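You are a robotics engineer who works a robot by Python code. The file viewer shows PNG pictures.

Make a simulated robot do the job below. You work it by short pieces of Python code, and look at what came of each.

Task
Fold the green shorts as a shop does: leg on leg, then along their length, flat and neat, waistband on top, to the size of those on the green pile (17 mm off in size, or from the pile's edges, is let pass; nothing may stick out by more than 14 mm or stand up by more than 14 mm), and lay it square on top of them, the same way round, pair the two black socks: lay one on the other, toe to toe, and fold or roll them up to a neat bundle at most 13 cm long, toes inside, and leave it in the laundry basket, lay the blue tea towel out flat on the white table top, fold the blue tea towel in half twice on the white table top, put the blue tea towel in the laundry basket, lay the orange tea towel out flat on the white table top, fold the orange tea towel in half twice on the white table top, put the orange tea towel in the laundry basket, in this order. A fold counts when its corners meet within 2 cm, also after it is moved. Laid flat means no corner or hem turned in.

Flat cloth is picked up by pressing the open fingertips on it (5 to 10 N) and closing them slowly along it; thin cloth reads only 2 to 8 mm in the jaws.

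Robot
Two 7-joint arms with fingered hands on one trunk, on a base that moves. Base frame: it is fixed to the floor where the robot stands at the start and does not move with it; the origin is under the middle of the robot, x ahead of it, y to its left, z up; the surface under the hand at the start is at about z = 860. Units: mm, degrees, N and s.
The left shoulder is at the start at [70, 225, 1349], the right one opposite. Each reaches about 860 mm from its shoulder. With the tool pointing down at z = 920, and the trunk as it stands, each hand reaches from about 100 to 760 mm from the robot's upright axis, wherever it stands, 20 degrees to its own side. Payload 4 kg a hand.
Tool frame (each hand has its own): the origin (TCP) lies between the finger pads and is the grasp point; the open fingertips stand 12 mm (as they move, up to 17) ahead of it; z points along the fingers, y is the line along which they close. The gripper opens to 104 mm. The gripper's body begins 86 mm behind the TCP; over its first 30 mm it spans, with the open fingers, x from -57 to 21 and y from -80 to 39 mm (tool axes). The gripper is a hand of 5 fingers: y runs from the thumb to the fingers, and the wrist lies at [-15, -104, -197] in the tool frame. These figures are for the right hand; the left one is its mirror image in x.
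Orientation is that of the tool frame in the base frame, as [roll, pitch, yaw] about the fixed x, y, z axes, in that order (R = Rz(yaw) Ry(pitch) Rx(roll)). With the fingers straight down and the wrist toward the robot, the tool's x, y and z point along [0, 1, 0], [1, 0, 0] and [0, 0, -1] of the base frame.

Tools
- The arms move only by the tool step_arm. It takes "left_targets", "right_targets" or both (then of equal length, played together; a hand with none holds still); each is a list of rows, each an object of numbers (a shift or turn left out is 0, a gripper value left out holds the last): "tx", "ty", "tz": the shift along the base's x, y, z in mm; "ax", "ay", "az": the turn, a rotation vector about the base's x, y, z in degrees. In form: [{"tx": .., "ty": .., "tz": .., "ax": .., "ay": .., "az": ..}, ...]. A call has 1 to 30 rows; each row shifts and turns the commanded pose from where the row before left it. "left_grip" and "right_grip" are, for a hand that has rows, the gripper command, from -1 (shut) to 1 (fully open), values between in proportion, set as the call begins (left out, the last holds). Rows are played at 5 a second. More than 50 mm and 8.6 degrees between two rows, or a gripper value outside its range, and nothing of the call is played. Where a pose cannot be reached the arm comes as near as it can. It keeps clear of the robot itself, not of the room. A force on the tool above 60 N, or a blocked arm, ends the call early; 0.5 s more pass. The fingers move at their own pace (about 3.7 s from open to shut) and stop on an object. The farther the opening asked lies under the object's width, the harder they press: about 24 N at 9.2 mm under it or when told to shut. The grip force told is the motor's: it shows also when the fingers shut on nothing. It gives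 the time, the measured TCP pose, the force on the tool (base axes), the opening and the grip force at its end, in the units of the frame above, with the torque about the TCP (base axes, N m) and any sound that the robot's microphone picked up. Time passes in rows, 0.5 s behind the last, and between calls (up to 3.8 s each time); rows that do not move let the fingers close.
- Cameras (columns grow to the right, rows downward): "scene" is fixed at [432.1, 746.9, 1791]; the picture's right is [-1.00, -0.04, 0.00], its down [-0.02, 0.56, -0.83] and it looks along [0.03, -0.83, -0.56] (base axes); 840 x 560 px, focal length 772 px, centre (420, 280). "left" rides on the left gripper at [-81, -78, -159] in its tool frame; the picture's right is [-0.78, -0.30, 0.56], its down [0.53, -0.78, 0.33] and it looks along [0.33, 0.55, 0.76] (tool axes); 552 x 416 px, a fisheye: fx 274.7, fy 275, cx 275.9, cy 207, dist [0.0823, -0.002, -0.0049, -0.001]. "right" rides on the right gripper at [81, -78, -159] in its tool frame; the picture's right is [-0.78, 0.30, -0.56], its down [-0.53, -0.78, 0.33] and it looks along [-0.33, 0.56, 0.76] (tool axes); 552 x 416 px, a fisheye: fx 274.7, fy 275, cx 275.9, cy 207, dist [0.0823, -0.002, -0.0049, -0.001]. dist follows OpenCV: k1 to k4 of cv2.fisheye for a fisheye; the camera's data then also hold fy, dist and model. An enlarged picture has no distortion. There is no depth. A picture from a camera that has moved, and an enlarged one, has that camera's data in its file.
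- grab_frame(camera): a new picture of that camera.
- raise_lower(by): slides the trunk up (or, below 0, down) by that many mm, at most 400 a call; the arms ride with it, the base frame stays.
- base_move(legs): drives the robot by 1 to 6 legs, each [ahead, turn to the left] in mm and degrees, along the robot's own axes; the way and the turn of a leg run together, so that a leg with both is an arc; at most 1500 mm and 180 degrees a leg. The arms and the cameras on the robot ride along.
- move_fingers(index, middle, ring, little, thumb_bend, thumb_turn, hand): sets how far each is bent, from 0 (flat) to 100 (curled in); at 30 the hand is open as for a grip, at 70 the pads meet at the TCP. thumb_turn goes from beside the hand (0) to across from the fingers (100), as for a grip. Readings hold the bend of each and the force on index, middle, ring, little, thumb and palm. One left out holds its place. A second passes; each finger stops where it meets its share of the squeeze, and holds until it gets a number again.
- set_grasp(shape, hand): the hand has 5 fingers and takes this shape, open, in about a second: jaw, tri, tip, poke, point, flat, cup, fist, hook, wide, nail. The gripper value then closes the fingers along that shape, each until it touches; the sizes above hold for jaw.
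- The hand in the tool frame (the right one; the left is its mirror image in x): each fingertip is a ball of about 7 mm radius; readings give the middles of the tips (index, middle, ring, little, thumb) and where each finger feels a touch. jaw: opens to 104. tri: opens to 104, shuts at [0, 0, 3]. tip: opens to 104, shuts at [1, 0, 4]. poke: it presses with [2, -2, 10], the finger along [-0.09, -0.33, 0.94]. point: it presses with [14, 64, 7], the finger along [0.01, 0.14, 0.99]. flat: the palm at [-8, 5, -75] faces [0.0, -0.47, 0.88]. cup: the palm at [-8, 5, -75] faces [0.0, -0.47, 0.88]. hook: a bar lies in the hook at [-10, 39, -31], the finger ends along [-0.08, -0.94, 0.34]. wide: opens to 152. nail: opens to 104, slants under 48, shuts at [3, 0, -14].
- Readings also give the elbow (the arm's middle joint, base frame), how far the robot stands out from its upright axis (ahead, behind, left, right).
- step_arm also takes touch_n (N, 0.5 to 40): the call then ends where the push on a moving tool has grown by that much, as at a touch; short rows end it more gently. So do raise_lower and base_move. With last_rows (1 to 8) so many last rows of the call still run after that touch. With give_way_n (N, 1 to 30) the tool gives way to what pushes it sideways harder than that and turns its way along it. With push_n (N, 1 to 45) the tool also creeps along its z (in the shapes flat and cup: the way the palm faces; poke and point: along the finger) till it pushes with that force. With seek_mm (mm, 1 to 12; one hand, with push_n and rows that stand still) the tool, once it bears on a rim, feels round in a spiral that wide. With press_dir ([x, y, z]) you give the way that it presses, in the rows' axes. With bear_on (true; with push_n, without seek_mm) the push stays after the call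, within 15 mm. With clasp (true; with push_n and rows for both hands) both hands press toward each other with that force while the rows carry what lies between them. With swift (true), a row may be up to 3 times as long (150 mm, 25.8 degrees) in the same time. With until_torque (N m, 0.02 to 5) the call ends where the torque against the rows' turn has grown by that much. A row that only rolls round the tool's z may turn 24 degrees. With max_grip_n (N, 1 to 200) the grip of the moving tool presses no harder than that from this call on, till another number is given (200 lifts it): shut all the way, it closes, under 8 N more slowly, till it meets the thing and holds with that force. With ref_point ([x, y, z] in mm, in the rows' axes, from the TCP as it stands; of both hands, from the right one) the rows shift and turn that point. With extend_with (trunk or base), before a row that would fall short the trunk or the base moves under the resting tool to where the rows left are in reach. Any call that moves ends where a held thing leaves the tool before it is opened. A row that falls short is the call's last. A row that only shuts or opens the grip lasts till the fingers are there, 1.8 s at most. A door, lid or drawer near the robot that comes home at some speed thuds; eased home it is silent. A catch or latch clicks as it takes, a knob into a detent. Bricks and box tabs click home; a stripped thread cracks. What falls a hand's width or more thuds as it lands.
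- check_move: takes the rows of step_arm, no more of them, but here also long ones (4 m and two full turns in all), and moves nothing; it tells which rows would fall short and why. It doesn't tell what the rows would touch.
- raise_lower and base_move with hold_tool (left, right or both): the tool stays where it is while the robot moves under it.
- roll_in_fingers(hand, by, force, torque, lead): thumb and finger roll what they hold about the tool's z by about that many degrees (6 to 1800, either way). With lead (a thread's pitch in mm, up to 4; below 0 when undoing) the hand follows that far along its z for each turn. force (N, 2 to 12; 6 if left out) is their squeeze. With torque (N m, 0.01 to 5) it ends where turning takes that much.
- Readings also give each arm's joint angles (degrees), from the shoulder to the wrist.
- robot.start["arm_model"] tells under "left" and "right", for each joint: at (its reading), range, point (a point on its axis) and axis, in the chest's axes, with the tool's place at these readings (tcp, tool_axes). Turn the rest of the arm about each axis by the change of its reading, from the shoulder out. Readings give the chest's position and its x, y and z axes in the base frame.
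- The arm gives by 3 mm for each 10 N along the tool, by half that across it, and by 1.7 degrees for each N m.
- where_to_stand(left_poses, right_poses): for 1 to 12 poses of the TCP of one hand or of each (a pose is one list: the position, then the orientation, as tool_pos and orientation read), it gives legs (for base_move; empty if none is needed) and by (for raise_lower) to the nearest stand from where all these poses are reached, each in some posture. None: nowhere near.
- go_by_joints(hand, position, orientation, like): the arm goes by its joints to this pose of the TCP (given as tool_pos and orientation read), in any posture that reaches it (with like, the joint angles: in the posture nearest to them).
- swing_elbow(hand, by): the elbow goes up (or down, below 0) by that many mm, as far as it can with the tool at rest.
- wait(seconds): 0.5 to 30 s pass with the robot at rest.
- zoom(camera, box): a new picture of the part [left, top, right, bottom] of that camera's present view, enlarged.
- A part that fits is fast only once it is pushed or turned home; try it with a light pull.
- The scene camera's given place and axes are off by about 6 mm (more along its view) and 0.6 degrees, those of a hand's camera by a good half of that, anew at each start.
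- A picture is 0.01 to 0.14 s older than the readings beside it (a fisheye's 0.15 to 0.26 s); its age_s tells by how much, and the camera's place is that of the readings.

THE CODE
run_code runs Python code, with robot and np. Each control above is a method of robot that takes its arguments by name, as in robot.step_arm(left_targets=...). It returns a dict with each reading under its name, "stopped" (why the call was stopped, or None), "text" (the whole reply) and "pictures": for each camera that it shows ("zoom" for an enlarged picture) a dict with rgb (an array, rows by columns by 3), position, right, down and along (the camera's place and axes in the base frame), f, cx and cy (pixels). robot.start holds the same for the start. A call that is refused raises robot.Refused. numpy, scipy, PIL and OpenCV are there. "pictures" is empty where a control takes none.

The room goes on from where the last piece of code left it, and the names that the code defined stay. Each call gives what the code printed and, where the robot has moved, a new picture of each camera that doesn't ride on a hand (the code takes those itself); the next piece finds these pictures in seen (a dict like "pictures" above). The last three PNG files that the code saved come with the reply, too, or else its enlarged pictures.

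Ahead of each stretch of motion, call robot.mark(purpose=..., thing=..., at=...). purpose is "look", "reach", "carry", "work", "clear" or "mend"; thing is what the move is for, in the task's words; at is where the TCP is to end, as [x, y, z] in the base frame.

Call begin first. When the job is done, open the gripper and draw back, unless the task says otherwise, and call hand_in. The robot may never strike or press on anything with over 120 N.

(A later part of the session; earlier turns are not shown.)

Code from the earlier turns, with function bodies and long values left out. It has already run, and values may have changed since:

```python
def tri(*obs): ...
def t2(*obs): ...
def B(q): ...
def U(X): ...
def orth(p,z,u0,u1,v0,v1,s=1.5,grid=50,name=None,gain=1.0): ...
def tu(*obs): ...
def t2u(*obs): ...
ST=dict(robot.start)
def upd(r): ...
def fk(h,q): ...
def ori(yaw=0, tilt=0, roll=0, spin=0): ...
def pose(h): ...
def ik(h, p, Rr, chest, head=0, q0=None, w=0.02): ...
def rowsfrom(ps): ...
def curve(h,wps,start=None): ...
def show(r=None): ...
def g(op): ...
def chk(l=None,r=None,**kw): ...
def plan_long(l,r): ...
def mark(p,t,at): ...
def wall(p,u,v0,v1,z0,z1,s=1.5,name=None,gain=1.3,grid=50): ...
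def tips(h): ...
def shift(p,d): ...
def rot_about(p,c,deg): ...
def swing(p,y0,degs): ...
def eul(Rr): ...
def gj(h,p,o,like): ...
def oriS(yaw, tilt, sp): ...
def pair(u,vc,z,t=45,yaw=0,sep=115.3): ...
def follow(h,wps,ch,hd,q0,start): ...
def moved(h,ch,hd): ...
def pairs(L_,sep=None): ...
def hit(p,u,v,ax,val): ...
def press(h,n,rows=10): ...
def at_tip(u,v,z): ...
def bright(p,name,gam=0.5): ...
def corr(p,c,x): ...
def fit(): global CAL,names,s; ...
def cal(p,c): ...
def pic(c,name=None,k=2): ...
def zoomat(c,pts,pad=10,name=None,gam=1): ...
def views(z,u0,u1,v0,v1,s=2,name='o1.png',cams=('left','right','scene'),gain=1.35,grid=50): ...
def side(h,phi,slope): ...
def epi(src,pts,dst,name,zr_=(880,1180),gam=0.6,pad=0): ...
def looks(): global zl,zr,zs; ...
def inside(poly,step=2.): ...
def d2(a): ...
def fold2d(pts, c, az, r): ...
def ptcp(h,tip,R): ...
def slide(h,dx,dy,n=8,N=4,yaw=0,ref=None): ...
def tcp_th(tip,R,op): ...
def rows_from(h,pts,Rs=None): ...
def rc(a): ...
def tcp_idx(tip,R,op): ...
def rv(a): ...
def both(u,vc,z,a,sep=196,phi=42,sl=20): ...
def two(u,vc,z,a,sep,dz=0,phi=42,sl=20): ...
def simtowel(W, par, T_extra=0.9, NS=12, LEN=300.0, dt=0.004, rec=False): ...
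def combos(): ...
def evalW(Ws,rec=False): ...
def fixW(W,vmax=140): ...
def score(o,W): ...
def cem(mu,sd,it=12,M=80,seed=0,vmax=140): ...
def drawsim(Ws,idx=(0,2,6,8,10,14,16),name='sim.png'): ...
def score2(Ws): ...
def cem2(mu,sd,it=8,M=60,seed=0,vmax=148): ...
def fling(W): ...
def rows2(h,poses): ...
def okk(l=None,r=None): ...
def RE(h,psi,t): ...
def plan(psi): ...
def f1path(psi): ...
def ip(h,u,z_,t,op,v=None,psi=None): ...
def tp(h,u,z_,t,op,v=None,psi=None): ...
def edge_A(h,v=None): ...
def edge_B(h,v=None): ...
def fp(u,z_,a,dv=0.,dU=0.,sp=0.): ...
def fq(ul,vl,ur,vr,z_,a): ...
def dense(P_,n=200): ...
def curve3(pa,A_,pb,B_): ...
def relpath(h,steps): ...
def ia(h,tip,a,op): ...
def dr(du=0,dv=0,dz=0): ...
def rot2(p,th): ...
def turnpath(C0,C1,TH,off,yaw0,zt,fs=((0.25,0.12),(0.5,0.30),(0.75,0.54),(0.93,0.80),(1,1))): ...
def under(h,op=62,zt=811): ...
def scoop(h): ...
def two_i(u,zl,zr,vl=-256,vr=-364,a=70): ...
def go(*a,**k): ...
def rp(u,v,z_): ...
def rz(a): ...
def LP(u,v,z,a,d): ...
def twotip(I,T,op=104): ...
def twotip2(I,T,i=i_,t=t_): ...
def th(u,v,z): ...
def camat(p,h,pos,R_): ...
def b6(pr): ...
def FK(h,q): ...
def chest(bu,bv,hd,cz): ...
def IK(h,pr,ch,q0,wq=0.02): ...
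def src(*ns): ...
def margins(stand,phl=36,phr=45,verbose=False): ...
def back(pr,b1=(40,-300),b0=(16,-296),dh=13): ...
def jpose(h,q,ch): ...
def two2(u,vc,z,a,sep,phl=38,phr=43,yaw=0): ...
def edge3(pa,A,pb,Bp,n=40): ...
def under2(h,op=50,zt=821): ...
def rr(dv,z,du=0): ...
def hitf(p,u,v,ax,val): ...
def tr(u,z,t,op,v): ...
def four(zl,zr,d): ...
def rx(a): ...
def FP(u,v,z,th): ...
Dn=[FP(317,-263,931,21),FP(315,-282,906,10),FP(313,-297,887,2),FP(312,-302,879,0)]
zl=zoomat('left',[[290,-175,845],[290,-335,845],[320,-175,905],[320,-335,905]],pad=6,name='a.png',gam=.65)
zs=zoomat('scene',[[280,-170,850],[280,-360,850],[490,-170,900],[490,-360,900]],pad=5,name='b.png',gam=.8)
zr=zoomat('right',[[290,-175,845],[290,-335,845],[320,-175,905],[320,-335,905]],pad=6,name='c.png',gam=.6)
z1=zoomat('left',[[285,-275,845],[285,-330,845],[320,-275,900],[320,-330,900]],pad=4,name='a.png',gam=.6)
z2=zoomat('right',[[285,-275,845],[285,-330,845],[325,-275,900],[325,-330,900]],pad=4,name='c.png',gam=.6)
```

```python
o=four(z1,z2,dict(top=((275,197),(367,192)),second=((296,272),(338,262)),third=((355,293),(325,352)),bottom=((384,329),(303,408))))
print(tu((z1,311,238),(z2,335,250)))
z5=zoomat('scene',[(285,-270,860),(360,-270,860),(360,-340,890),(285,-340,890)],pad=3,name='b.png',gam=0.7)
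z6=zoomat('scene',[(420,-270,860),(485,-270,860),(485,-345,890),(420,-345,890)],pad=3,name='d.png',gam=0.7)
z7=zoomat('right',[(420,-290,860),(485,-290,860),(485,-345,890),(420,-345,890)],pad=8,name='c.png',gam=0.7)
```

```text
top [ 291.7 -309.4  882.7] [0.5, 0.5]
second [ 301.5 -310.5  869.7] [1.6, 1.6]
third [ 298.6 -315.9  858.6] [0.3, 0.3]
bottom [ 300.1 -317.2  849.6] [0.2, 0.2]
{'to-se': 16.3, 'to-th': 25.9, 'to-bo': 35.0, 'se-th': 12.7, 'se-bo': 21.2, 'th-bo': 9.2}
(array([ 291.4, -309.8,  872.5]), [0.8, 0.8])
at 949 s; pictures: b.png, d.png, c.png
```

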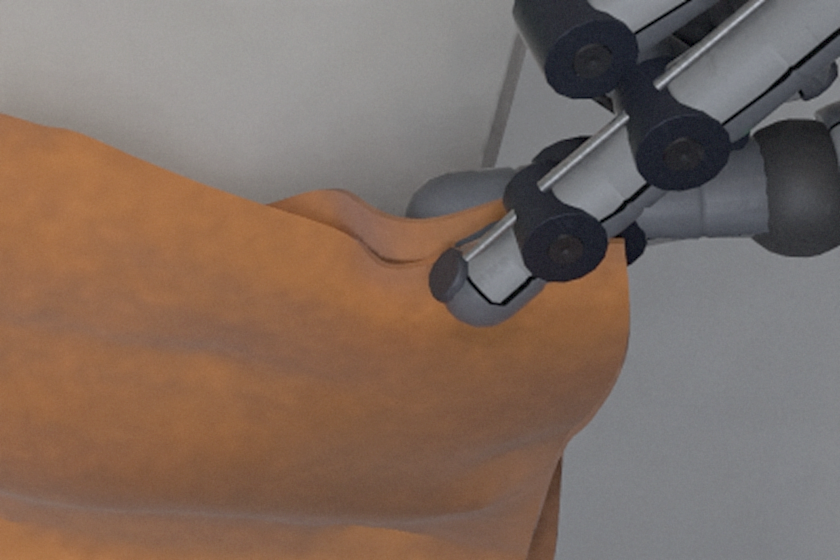

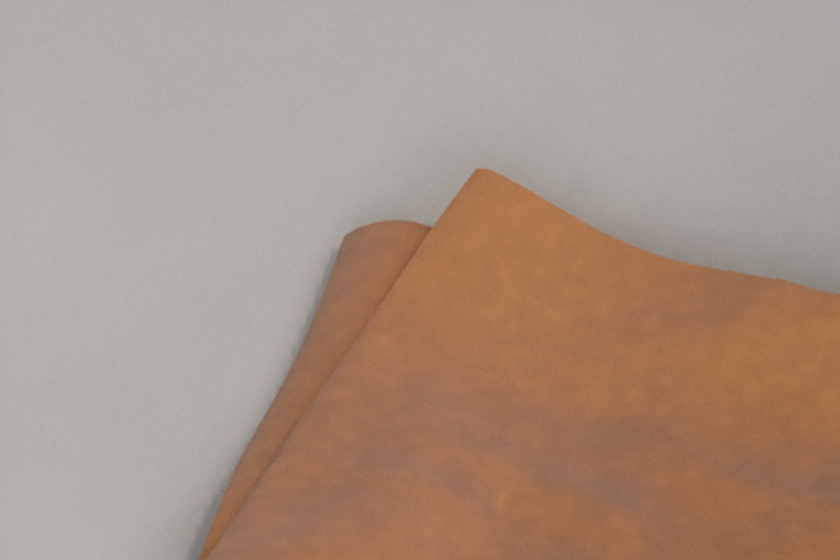

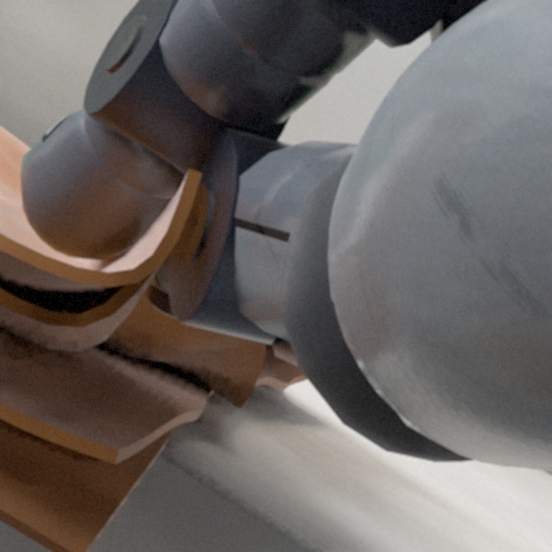

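```python
W=[FP(314,-293,900,6),FP(321,-274,928,17),FP(331,-270,934,19),FP(334,-284,910,9),FP(332,-297,889,2)]
ok,t=okk(None,W); print(ok,t[:400] if not ok else '')
if ok:
    mark('mend','orange tea towel',W[-1][0])
    r=go(None,W,v=11,w=5)
    print(tips('right')[[0,4]])
    zl=zoomat('left',[[290,-175,845],[290,-335,845],[320,-175,905],[320,-335,905]],pad=6,name='a.png',gam=.65)
    zr=zoomat('right',[[290,-175,845],[290,-335,845],[320,-175,905],[320,-335,905]],pad=6,name='c.png',gam=.6)
    views(875,270,500,-370,-170,s=3,name='o1.png',cams=('scene',),grid=20)
```

```text
True 
left pos [ 261.1 -130.4  857.5] y [ 0.39 -0.18  0.9 ] z [ 0.82 -0.38 -0.43] F [3.  2.2 2.9] open 48.2 grip 0.1 ff [0.1, 0.0, 0.0, 0.0, 0.0, 0.0] q [-14, 45, -73, 84, -127, -80, 149] elb [  40.  146. 1108.]
right pos [ 332.3 -296.9  888.7] y [0.4  0.27 0.88] z [ 0.77  0.42 -0.48] F [-0.8  3.5  3.5] open 0.0 grip 12.3 ff [0.0, 0.1, 0.0, 0.0, 0.0, 0.0] q [29, 27, -120, 92, -89, -84, 123] elb [ 217. -661. 1077.]
t 951.9 base [  17. -299.] -1.1 chest z 1348.0
[[ 331.4 -294.8  884.9]
 [ 339.1 -306.3  888. ]]
at 952 s; pictures: scene, a.png, c.png, o1.png
```

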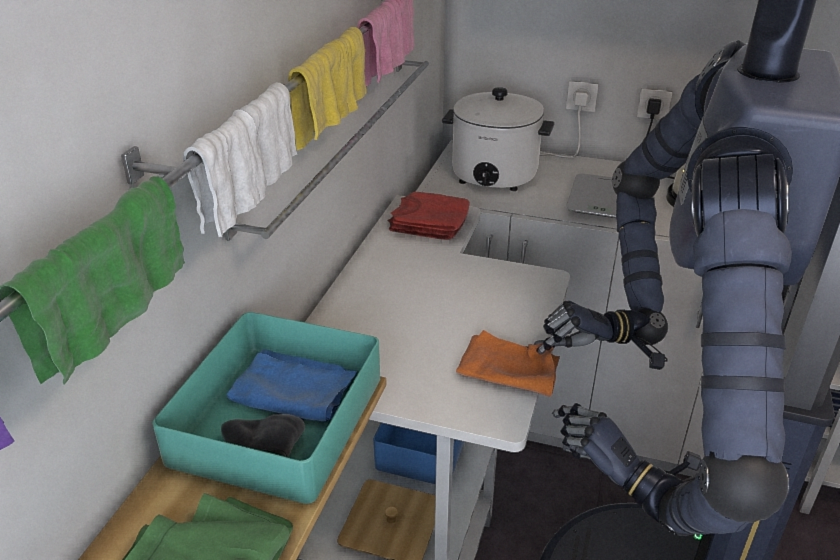

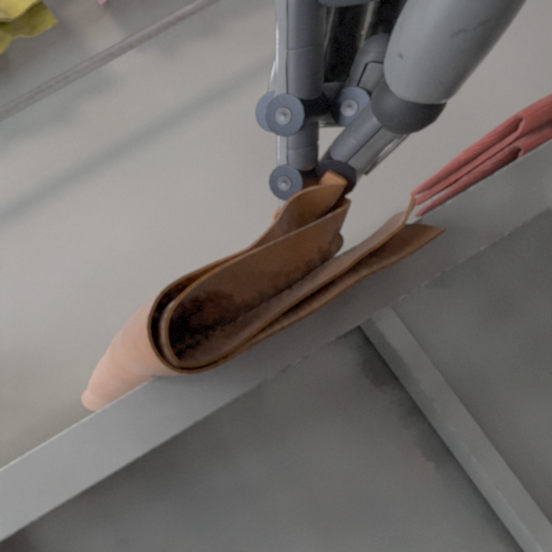

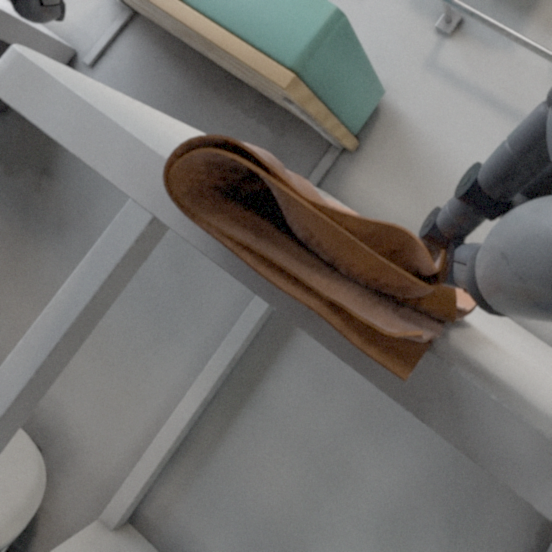

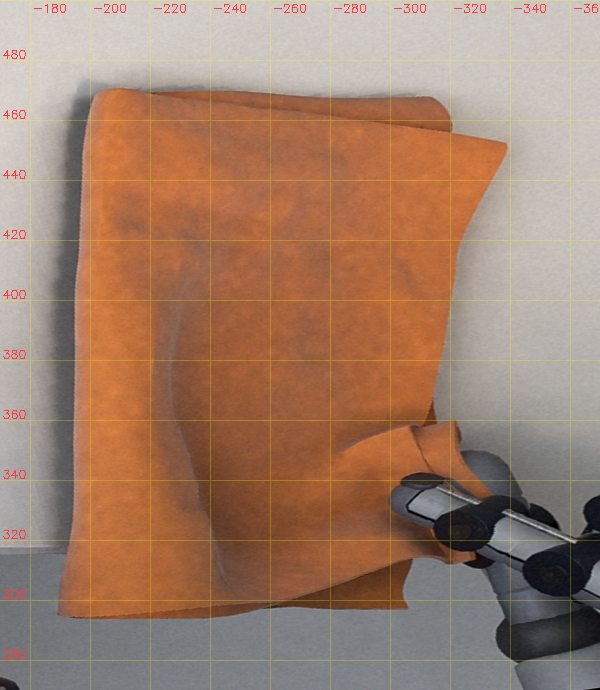

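```python
W=[FP(323,-300,884,1),FP(315,-302,880,0)]
mark('mend','orange tea towel',W[-1][0])
r=go(None,W,v=7,w=5,quiet=True)
print(tips('right')[[0,4]])
Wo=[FP(315,-302,880,0),FP(316,-302,882,0),FP(317,-302,884,0),FP(317,-302,885,0),FP(317,-302,885,0)]
r=upd(robot.step_arm(right_targets=rows2('right',Wo),right_grip=g(14))); show(r)
print(tips('right')[[0,4]])
z1=zoomat('left',[[285,-270,845],[285,-335,845],[320,-270,900],[320,-335,900]],pad=4,name='a.png',gam=.6)
z2=zoomat('right',[[285,-270,845],[285,-335,845],[325,-270,900],[325,-335,900]],pad=4,name='c.png',gam=.6)
views(875,270,500,-370,-170,s=3,name='o1.png',cams=('scene',),grid=20)
```

```text
[[ 313.8 -299.7  876.6]
 [ 321.5 -311.4  879.2]]
left pos [ 261.1 -130.4  857.5] y [ 0.39 -0.18  0.9 ] z [ 0.82 -0.38 -0.43] F [3.  2.1 3. ] open 48.2 grip 0.1 ff [0.0, 0.1, 0.1, 0.1, 0.0, 0.0] q [-14, 45, -73, 84, -127, -80, 149] elb [  41.  145. 1109.]
right pos [ 317.4 -302.3  885. ] y [0.4  0.23 0.89] z [ 0.77  0.44 -0.46] F [0.1 2.6 3.7] open 15.4 grip 0.1 ff [0.0, 0.1, 0.0, 0.1, 0.0, 0.0] q [27, 26, -121, 91, -90, -87, 126] elb [ 210. -660. 1074.]
t 954.6 base [  17. -299.] -1.1 chest z 1348.5
[[ 326.4 -297.6  895.2]
 [ 312.4 -304.3  869.9]]
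at 955 s; pictures: scene, a.png, c.png, o1.png
```

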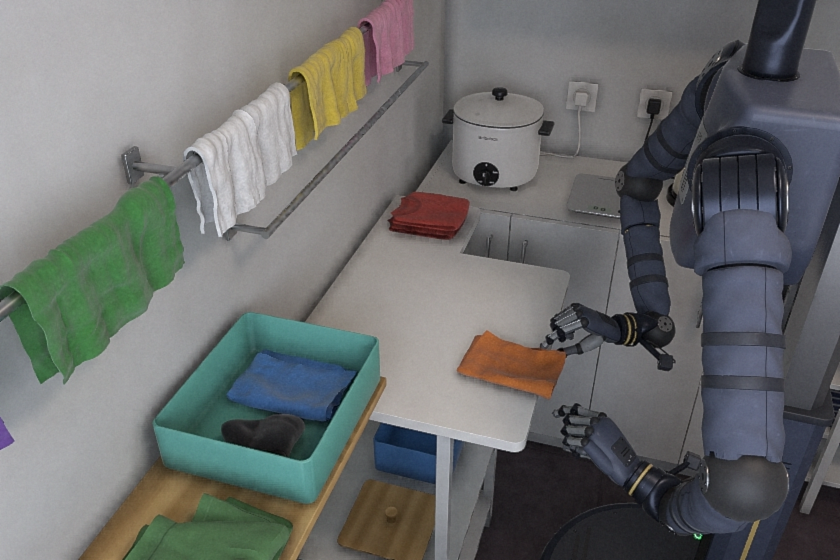

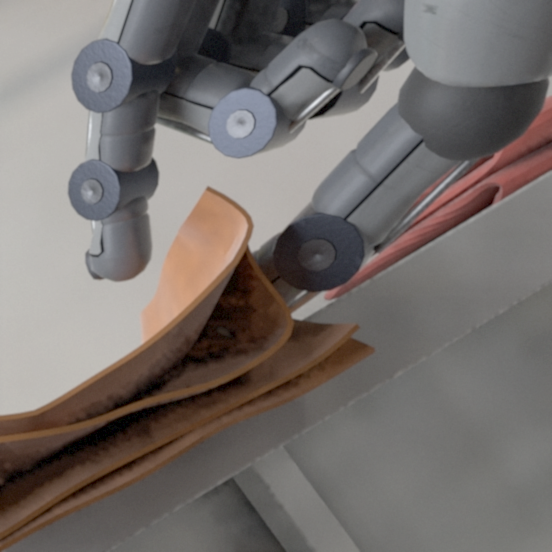

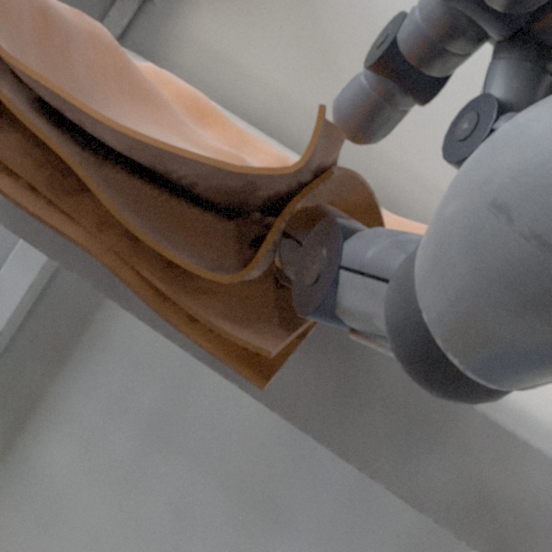

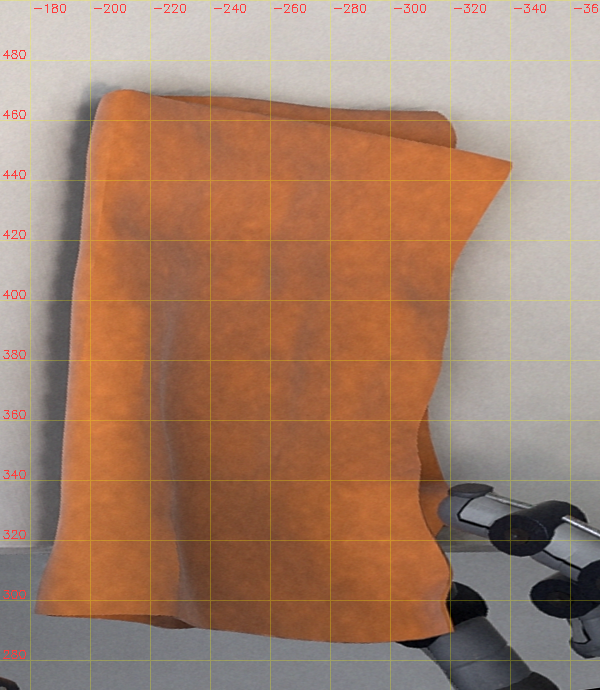

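```python
W1=[FP(314,-318,887,0),FP(308,-340,890,0)]
W2=[(np.array([335,-385,915.]),ori(42,50)),(np.array([415,-410,915.]),ori(62,38))]
ok,t=okk(None,W1+W2); print(ok,t[:400] if not ok else '')
if ok:
    mark('mend','orange tea towel',W2[-1][0])
    r=go(None,W1+W2,v=16,w=5)
    print(tips('right')[[0,4]])
    z1=zoomat('left',[[285,-180,845],[285,-335,845],[320,-180,900],[320,-335,900]],pad=4,name='a.png',gam=.6)
    z2=zoomat('right',[[280,-300,845],[280,-335,845],[480,-300,900],[480,-345,860]],pad=8,name='c.png',gam=.7)
    views(875,270,500,-370,-170,s=3,name='o1.png',cams=('right','scene',),grid=20)
```

```text
True 
left pos [ 261.2 -130.5  857.5] y [ 0.39 -0.18  0.9 ] z [ 0.82 -0.38 -0.43] F [3.4 2.1 1.4] open 48.2 grip 0.3 ff [0.0, 0.0, 0.0, 0.0, 0.1, 0.0] q [-14, 45, -73, 84, -127, -80, 149] elb [  40.  146. 1108.]
right pos [ 414.5 -410.2  914.1] y [0.37 0.7  0.62] z [ 0.29  0.54 -0.79] F [-0.6  3.4  1.8] open 15.7 grip 0.1 ff [0.1, 0.1, 0.0, 0.0, 0.0, 0.0] q [65, 52, -129, 103, -109, -35, 164] elb [ 267. -781. 1247.]
t 957.9 base [  17. -299.] -1.1 chest z 1347.9
[[ 421.1 -398.5  919.2]
 [ 410.3 -419.   902.5]]
at 958 s; pictures: scene, a.png, c.png, o1.png
```

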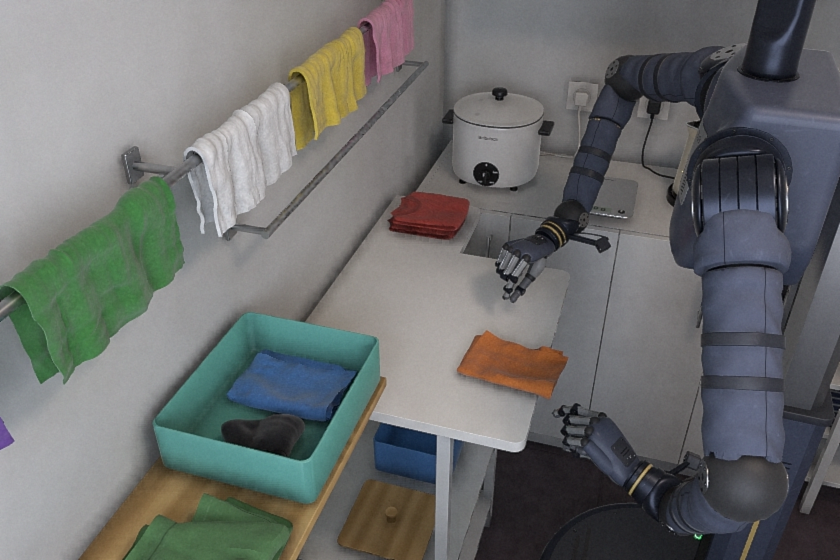

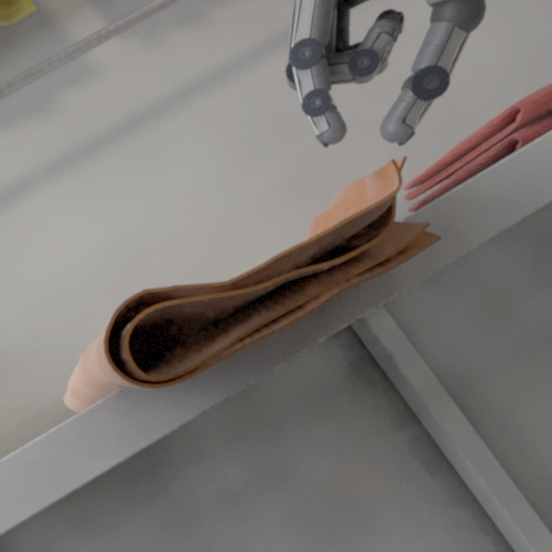

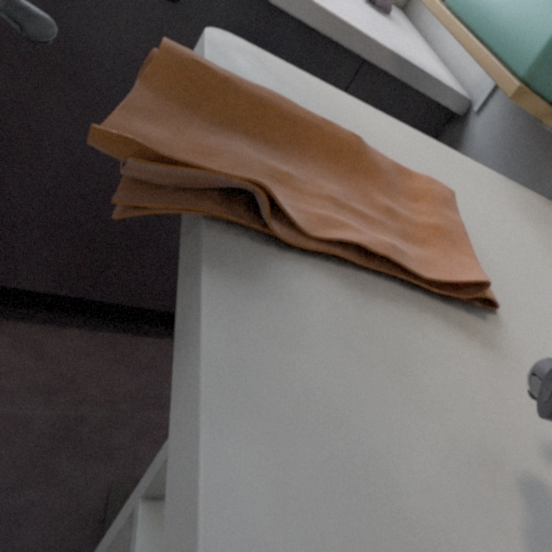

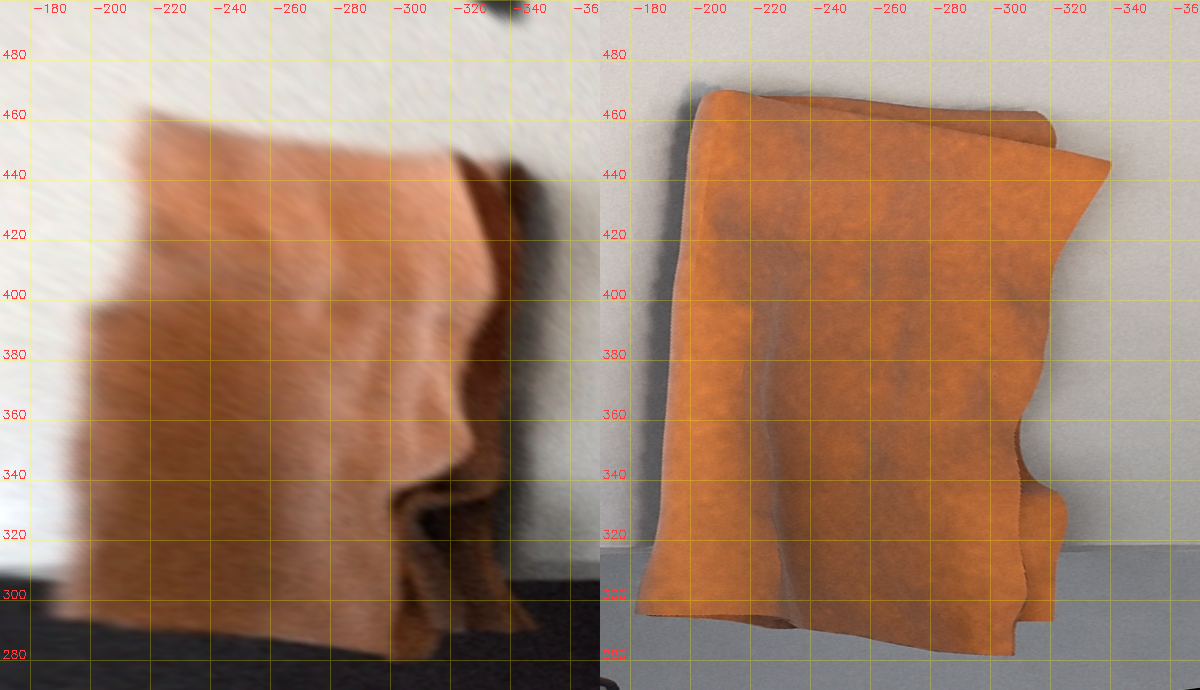

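```python
z1=zoomat('left',[[280,-275,845],[280,-325,845],[320,-275,895],[320,-325,895]],pad=3,name='a.png',gam=.6)
z2=zoomat('right',[[275,-290,845],[275,-325,845],[350,-290,895],[350,-325,860]],pad=4,name='c.png',gam=.6)
z3=zoomat('right',[[410,-300,890],[410,-340,860],[475,-300,890],[475,-340,860]],pad=4,name='d.png',gam=.6)
z5=zoomat('scene',[(275,-270,860),(360,-270,860),(360,-340,890),(275,-340,890)],pad=3,name=None,gam=0.7)
z6=zoomat('scene',[(420,-270,860),(485,-270,860),(485,-345,890),(420,-345,890)],pad=3,name=None,gam=0.7)
```

```text
at 958 s; pictures: a.png, c.png, d.png
```

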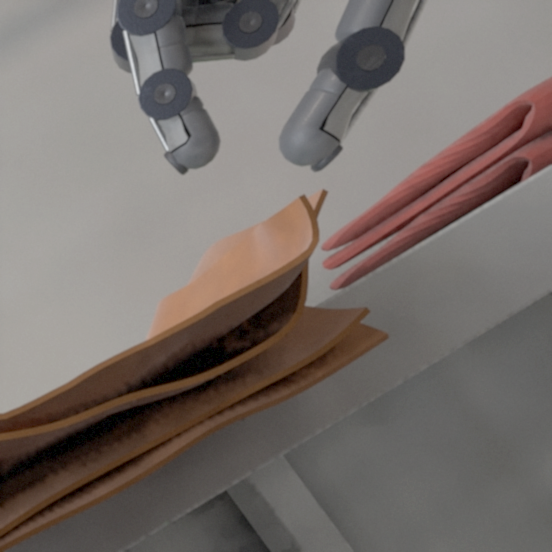

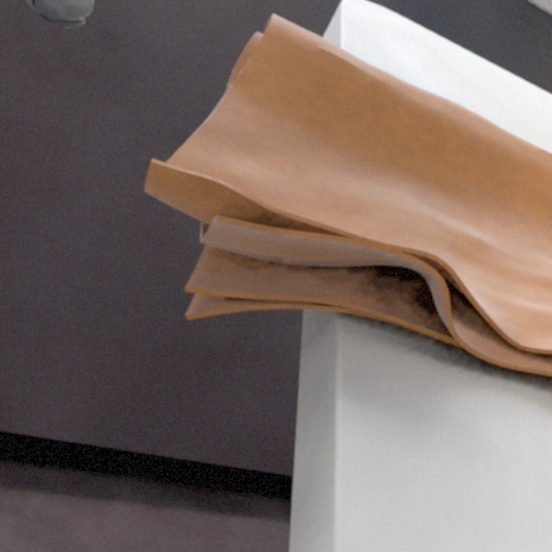

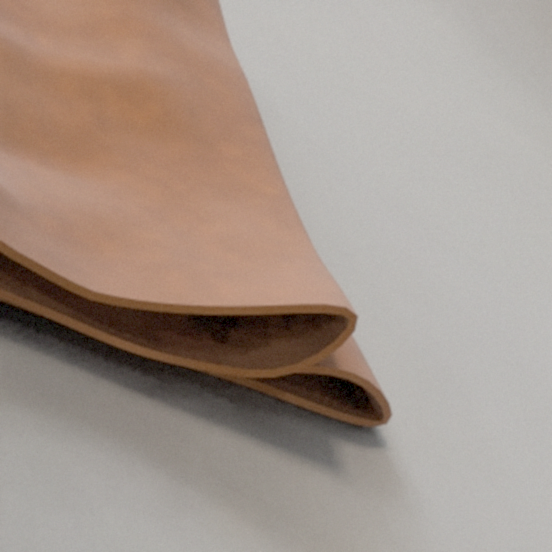

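```python
bright(z5,'a.png',.7); bright(z6,'b.png',.7)
```

```text
at 958 s; pictures: a.png, b.png
```

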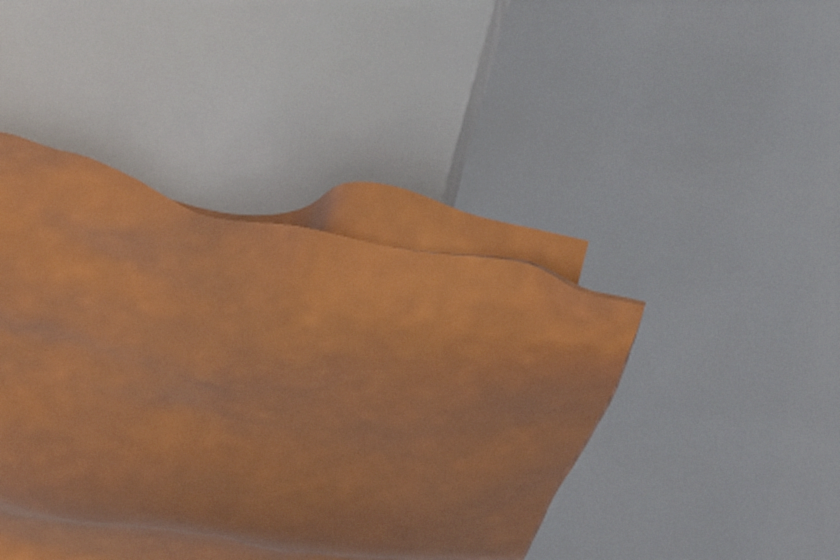

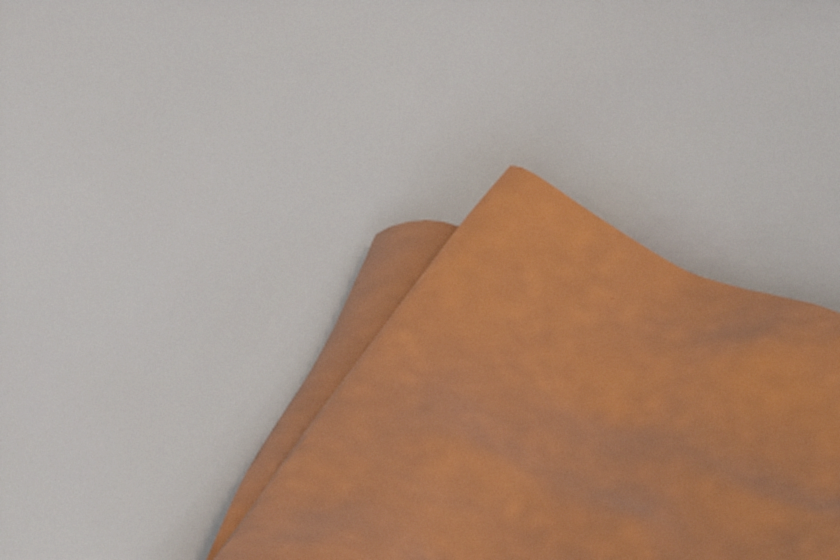

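```python
o=four(z1,z2,dict(top=((302,196),(152,159)),second=((325,190),(216,216)),third=((367,310),(186,290)),bottom=((387,336),(187,317))))
print('top',tu((z2,152,159),(z5,645,302)),'second',tu((z2,216,216),(z5,588,241)))
print('flap fe',tu((z3,355,318),(z6,512,166)),'base fe',tu((z3,390,413),(z6,375,236)))
print('flap underside',[hitf(z3,270,377,1,v) for v in (-325,-330)],'base top',hitf(z3,335,368,1,-322))
print('base edge',[hitf(z3,*uv,2,861).tolist() for uv in ((370,426),(300,405),(240,382))])
print('base edge',[hitf(z2,*uv,2,861).tolist() for uv in ((340,312),(400,327),(460,348))])
print('ruck',tu((z2,425,258),(z5,345,184)))
print('loop',hitf(pic('left'),0,0,0,300)*0)
```

```text
top [ 279.9 -302.1  875.6] [0.5, 0.5]
second [ 291.3 -315.5  875.5] [0.5, 0.5]
third [ 293.  -309.2  852.4] [0.1, 0.1]
bottom [ 295.  -310.7  846.6] [0.2, 0.2]
{'to-se': 17.6, 'to-th': 27.6, 'to-bo': 33.8, 'se-th': 24.0, 'se-bo': 29.5, 'th-bo': 6.3}
top (array([ 280.5, -304.6,  877.6]), [0.6, 0.6]) second (array([ 292. , -317.8,  877.4]), [0.7, 0.7])
flap fe (array([ 443.4, -332. ,  880.5]), [1.1, 1.1]) base fe (array([ 464.8, -327.1,  864.2]), [1.2, 1.2])
flap underside [array([ 443.4, -325. ,  863. ]), array([ 438.8, -330. ,  866.4])] base top [ 454.7 -322.   865.1]
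base edge [[461.8, -327.4, 861.0], [449.4, -326.7, 861.0], [439.8, -325.0, 861.0]]
base edge [[318.4, -314.2, 861.0], [330.8, -313.4, 861.0], [344.3, -315.3, 861.0]]
ruck (array([ 330.6, -313.6,  881.8]), [2.8, 2.8])
loop [0. 0. 0.]
at 958 s; pictures: none, as the robot has not moved
```

```python
for n,uv in dict(k=(100,297),t1=(230,307),t2=(335,308),b1=(150,352),b2=(230,374),b3=(285,374)).items():
    print(n,[hitf(z3,*uv,1,v).tolist() for v in (-327,-331)])
print('top edge',[hitf(z6,*uv,1,-330).tolist() for uv in ((530,173),(600,220),(690,275))])
print(tu((z3,100,297),(z6,690,275)))
for ya,t in ((62,46),(66,48),(72,48),(58,48)):
    W=[tp('right',u,z,t,16,v=v,psi=ya) for u,z,v in ((420,880,-365),(425,873,-345),(431,872,-327),(448,882,-325))]
    ok,tx=okk(None,W); print(ya,t,ok,tx[:250] if not ok else '')
print([ (j['range']) for j in robot.start['arm_model']['right']['joints']] if 'joints' in robot.start['arm_model']['right'] else robot.start['arm_model']['right'].keys())
```

```text
k [[411.6, -327.0, 869.3], [408.5, -331.0, 872.0]]
t1 [[428.7, -327.0, 873.1], [425.3, -331.0, 875.7]]
t2 [[443.0, -327.0, 877.5], [439.3, -331.0, 880.0]]
b1 [[422.9, -327.0, 863.4], [419.6, -331.0, 866.2]]
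b2 [[435.7, -327.0, 863.2], [432.2, -331.0, 866.0]]
b3 [[443.4, -327.0, 865.4], [439.7, -331.0, 868.2]]
top edge [[440.7, -330.0, 882.2], [428.5, -330.0, 875.3], [412.8, -330.0, 867.6]]
(array([ 411.9, -327.1,  869.5]), [0.5, 0.5])
62 46 True 
66 48 True 
72 48 True 
58 48 True 
dict_keys(['at', 'range', 'point', 'axis', 'slides', 'tcp', 'tool_axes'])
at 958 s; pictures: scene
```

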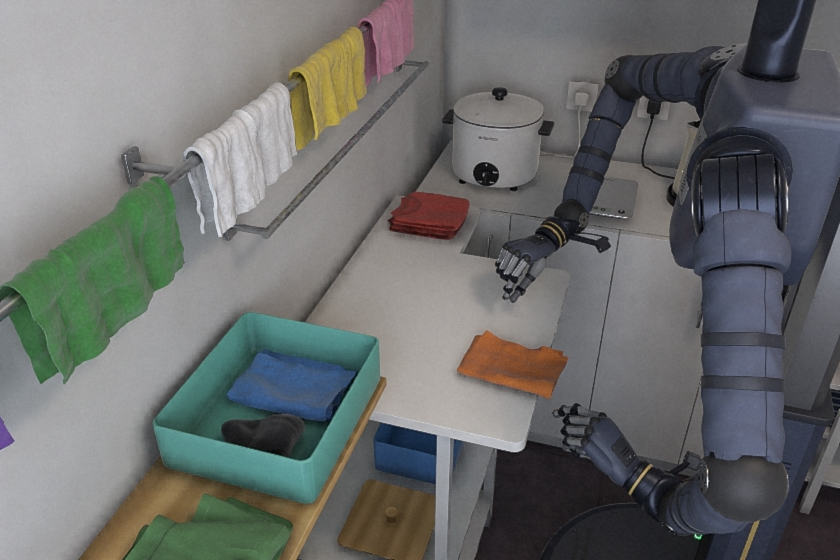

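```python
def tq(u,v,z,op=16,t=48,ya=66): return tp('right',u,z,t,op,v=v,psi=ya)
W=[tq(417,-380,882,t=46,ya=65),tq(426,-346,870.5)]
mark('mend','orange tea towel',tq(434,-326,870)[0])
r=go(None,W,v=16,w=5)
print(tips('right')[[0,4]])
z3=zoomat('right',[[400,-310,895],[400,-355,860],[475,-300,895],[470,-350,860]],pad=4,name='d.png',gam=.6)
z6=zoomat('scene',[(400,-290,860),(485,-290,860),(485,-365,900),(400,-365,900)],pad=3,name='b.png',gam=0.7)
```

```text
left pos [ 261.1 -130.3  857.4] y [ 0.39 -0.18  0.9 ] z [ 0.82 -0.38 -0.43] F [3.3 2.2 1.3] open 48.2 grip 0.0 ff [0.1, 0.1, 0.0, 0.0, 0.1, 0.0] q [-14, 45, -73, 84, -127, -80, 149] elb [  40.  146. 1108.]
right pos [ 430.  -337.6  884.2] y [0.27 0.61 0.75] z [ 0.31  0.68 -0.67] F [1.3 2.7 2.6] open 15.7 grip 0.0 ff [0.0, 0.0, 0.0, 0.0, 0.0, 0.1] q [57, 37, -126, 87, -113, -48, 170] elb [ 301. -717. 1189.]
t 959.8 base [  17. -299.] -1.1 chest z 1347.9
[[ 435.4 -326.5  891.6]
 [ 427.3 -344.6  871.1]]
at 960 s; pictures: scene, d.png, b.png
```

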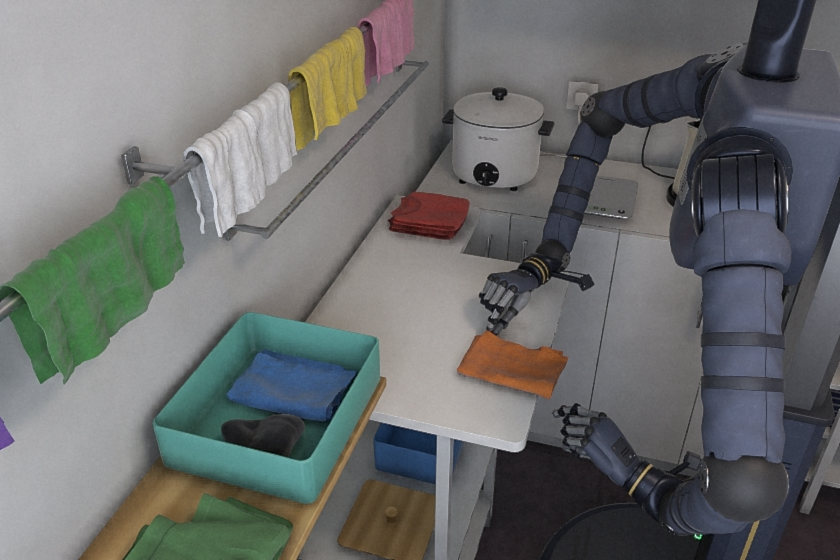

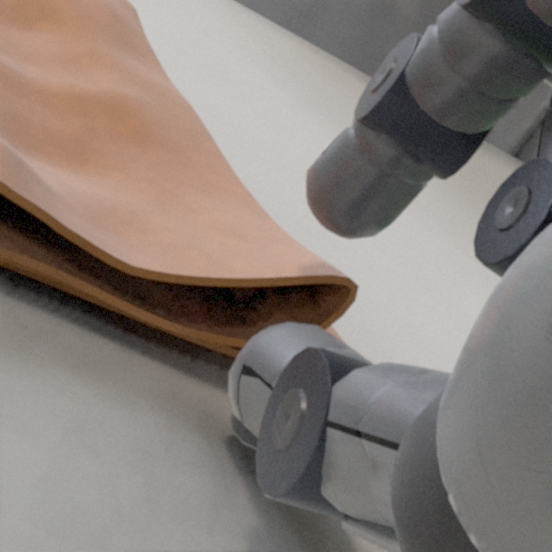

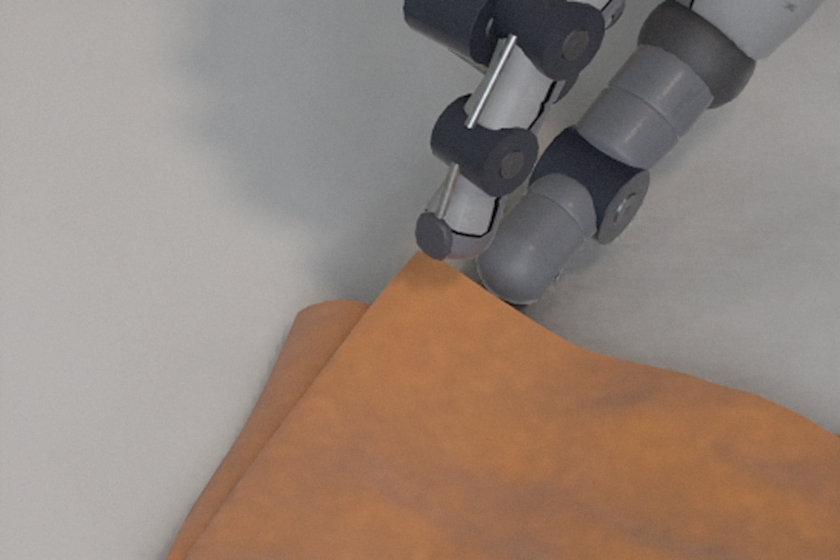

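```python
r=go(None,[tq(432,-326,869.7)],v=5,w=5,quiet=True)
print(tips('right')[[0,4]],U(ST['right_ft_force']).round(1))
z3=zoomat('right',[[400,-295,895],[400,-345,860],[475,-290,895],[470,-345,860]],pad=4,name='d.png',gam=.6)
z6=zoomat('scene',[(400,-280,860),(485,-280,860),(485,-355,900),(400,-355,900)],pad=3,name='b.png',gam=0.7)
```

```text
[[ 441.3 -307.3  890.2]
 [ 433.4 -325.5  869.7]] [0.8 2.4 3.4]
at 961 s; pictures: scene, d.png, b.png
```

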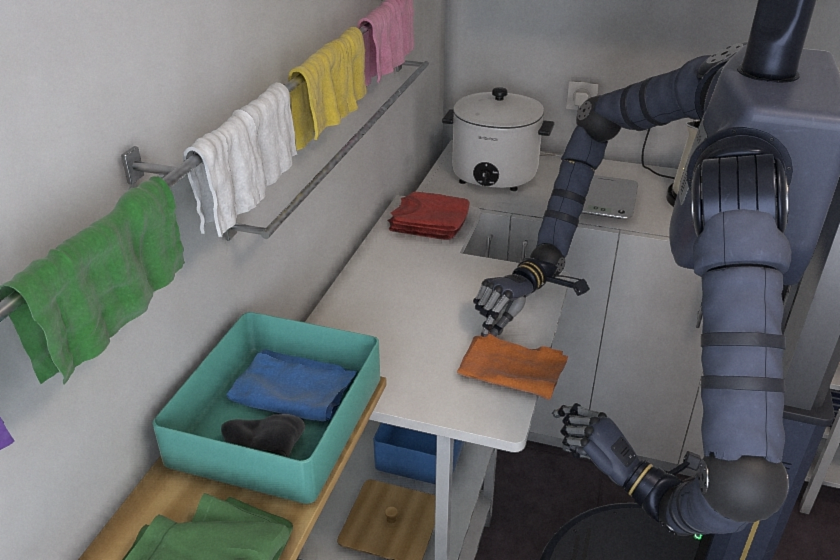

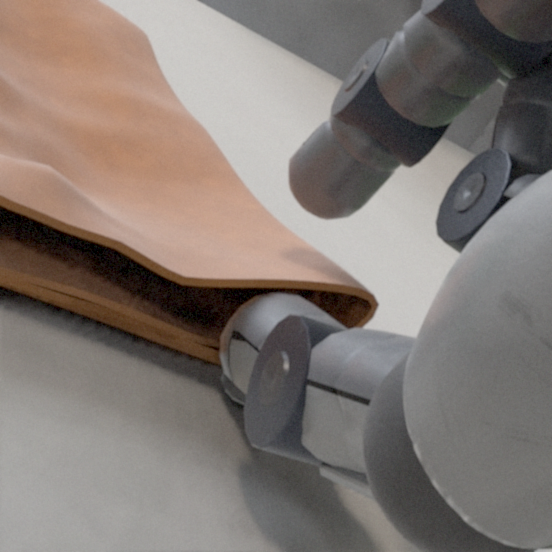

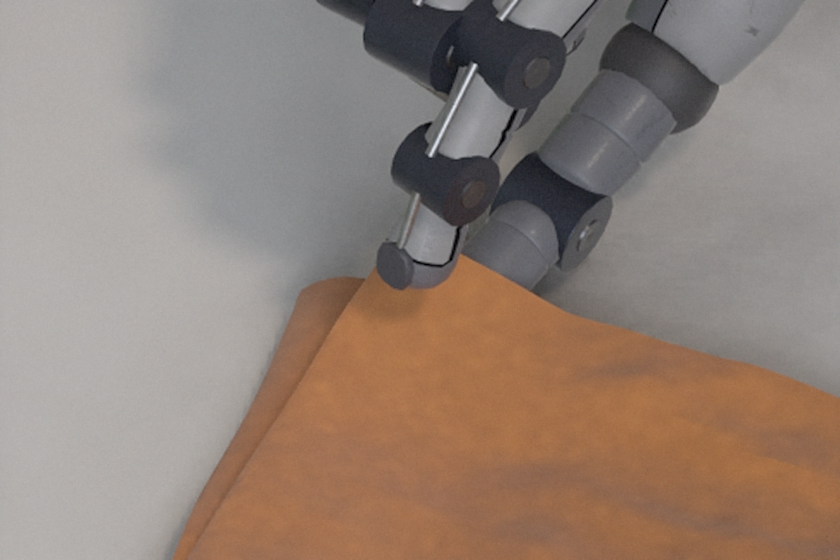

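```python
print('kink',tu((z3,185,281),(z6,573,316)))
print('apex',[hitf(z3,376,305,1,v).tolist() for v in (-318,-322,-326)])
print('edge',[[hitf(z3,u,283,1,v).tolist() for v in (-318,-322,-326)] for u in (260,320)])
print('edge scene',[[hitf(z6,*uv,2,z).tolist() for z in (874,877,880)] for uv in ((465,257),(520,285))])
print('base fe',hitf(z6,302,291,2,865))
views(875,270,500,-370,-170,s=3,name='o1.png',cams=('scene',),grid=20)
```

```text
kink (array([ 415.2, -322.1,  873.4]), [0.1, 0.1])
apex [[457.1, -318.0, 877.9], [451.9, -322.0, 879.7], [446.7, -326.0, 881.4]]
edge [[[432.0, -318.0, 874.9], [427.6, -322.0, 876.7], [423.2, -326.0, 878.6]], [[442.8, -318.0, 878.1], [438.1, -322.0, 879.9], [433.3, -326.0, 881.6]]]
edge scene [[[438.0, -332.3, 874.0], [437.2, -328.5, 877.0], [436.5, -324.6, 880.0]], [[426.3, -327.2, 874.0], [425.6, -323.4, 877.0], [424.9, -319.6, 880.0]]]
base fe [ 466.9 -324.2  865. ]
at 961 s; pictures: o1.png
```

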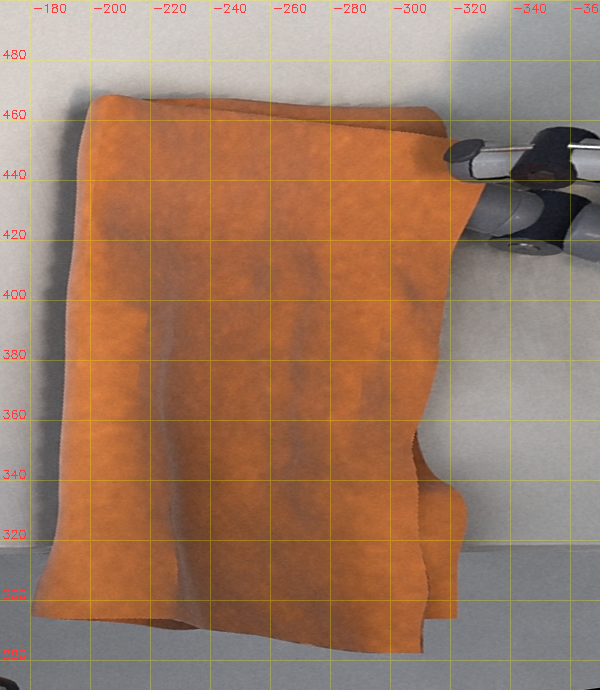

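```python
r=go(None,[tq(433,-326.5,873),tq(435.5,-320,874.5),tq(437.5,-314,875)],v=4,w=5,quiet=True)
print(tips('right')[[0,4]],U(ST['right_ft_force']).round(1))
z3=zoomat('right',[[400,-285,895],[400,-335,860],[475,-280,895],[470,-335,860]],pad=4,name='d.png',gam=.6)
z6=zoomat('scene',[(400,-270,860),(485,-270,860),(485,-345,900),(400,-345,900)],pad=3,name='b.png',gam=0.7)
```

```text
[[ 445.9 -294.6  894.7]
 [ 437.8 -312.7  874.2]] [0.7 2.8 3. ]
at 963 s; pictures: scene, d.png, b.png
```

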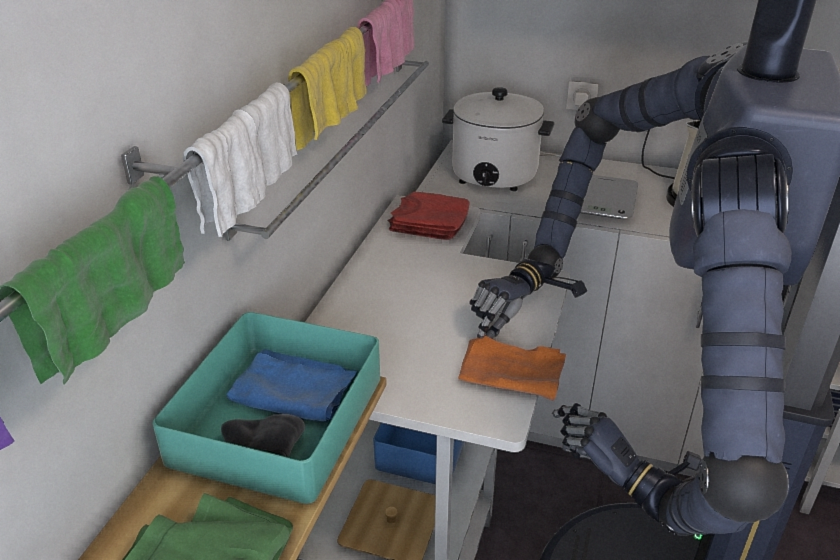

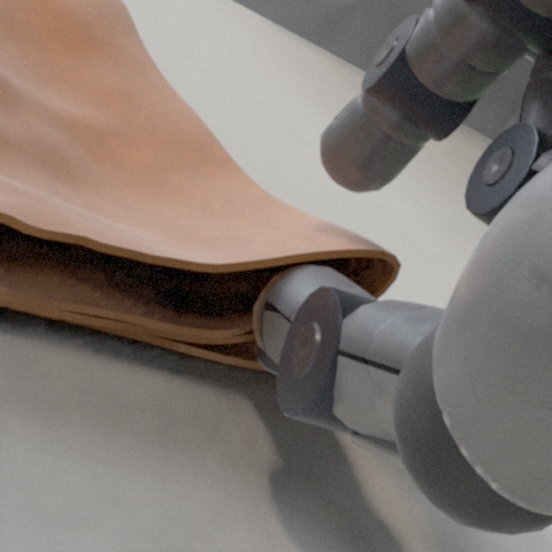

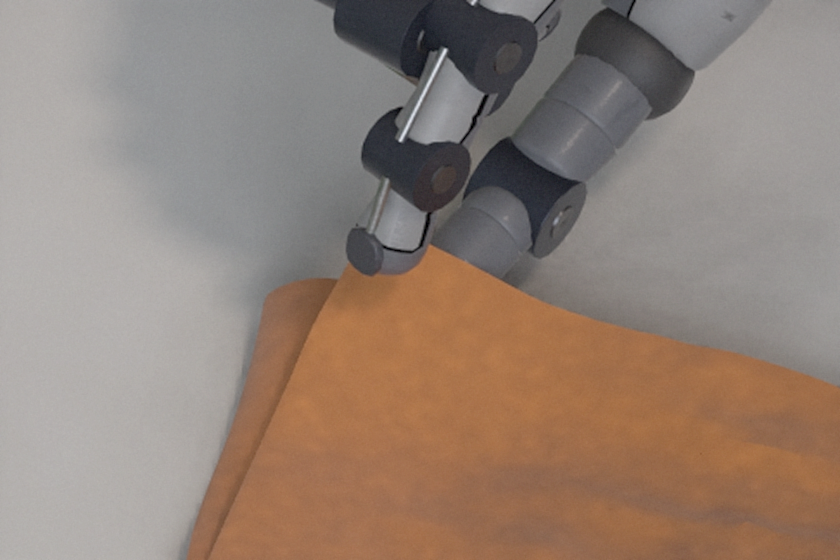

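```python
print('kink',tu((z3,215,266),(z6,545,302)))
Pq=[tq(437.5,-314,875,op) for op in (14,10,6,2,0)]
r=upd(robot.step_arm(right_targets=rows2('right',Pq)+[dr()]*4,right_grip=-1,max_grip_n=8)); show(r)
print(tips('right')[[0,4]])
z3=zoomat('right',[[400,-285,895],[400,-335,860],[475,-280,895],[470,-335,860]],pad=4,name='d.png',gam=.6)
z6=zoomat('scene',[(400,-270,860),(485,-270,860),(485,-345,900),(400,-345,900)],pad=3,name='b.png',gam=0.7)
views(875,270,500,-370,-150,s=3,name='o1.png',cams=('scene',),grid=20)
```

```text
kink (array([ 419.7, -310.5,  876.6]), [0.2, 0.2])
left pos [ 261.1 -130.4  857.5] y [ 0.39 -0.18  0.9 ] z [ 0.82 -0.38 -0.43] F [3.3 2.  1.3] open 48.2 grip 0.0 ff [0.0, 0.0, 0.1, 0.0, 0.1, 0.1] q [-14, 45, -73, 84, -127, -80, 149] elb [  40.  146. 1108.]
right pos [ 438.9 -310.2  882.1] y [0.28 0.61 0.74] z [ 0.3   0.67 -0.67] F [-0.1  3.9  3.2] open 0.0 grip 8.2 ff [0.0, 0.1, 0.0, 0.1, 0.0, 0.0] q [56, 34, -124, 85, -111, -45, 169] elb [ 309. -699. 1181.]
t 965.1 base [  17. -299.] -1.1 chest z 1347.9
[[ 435.9 -307.4  879.4]
 [ 444.4 -311.   878.2]]
at 965 s; pictures: scene, d.png, b.png, o1.png
```

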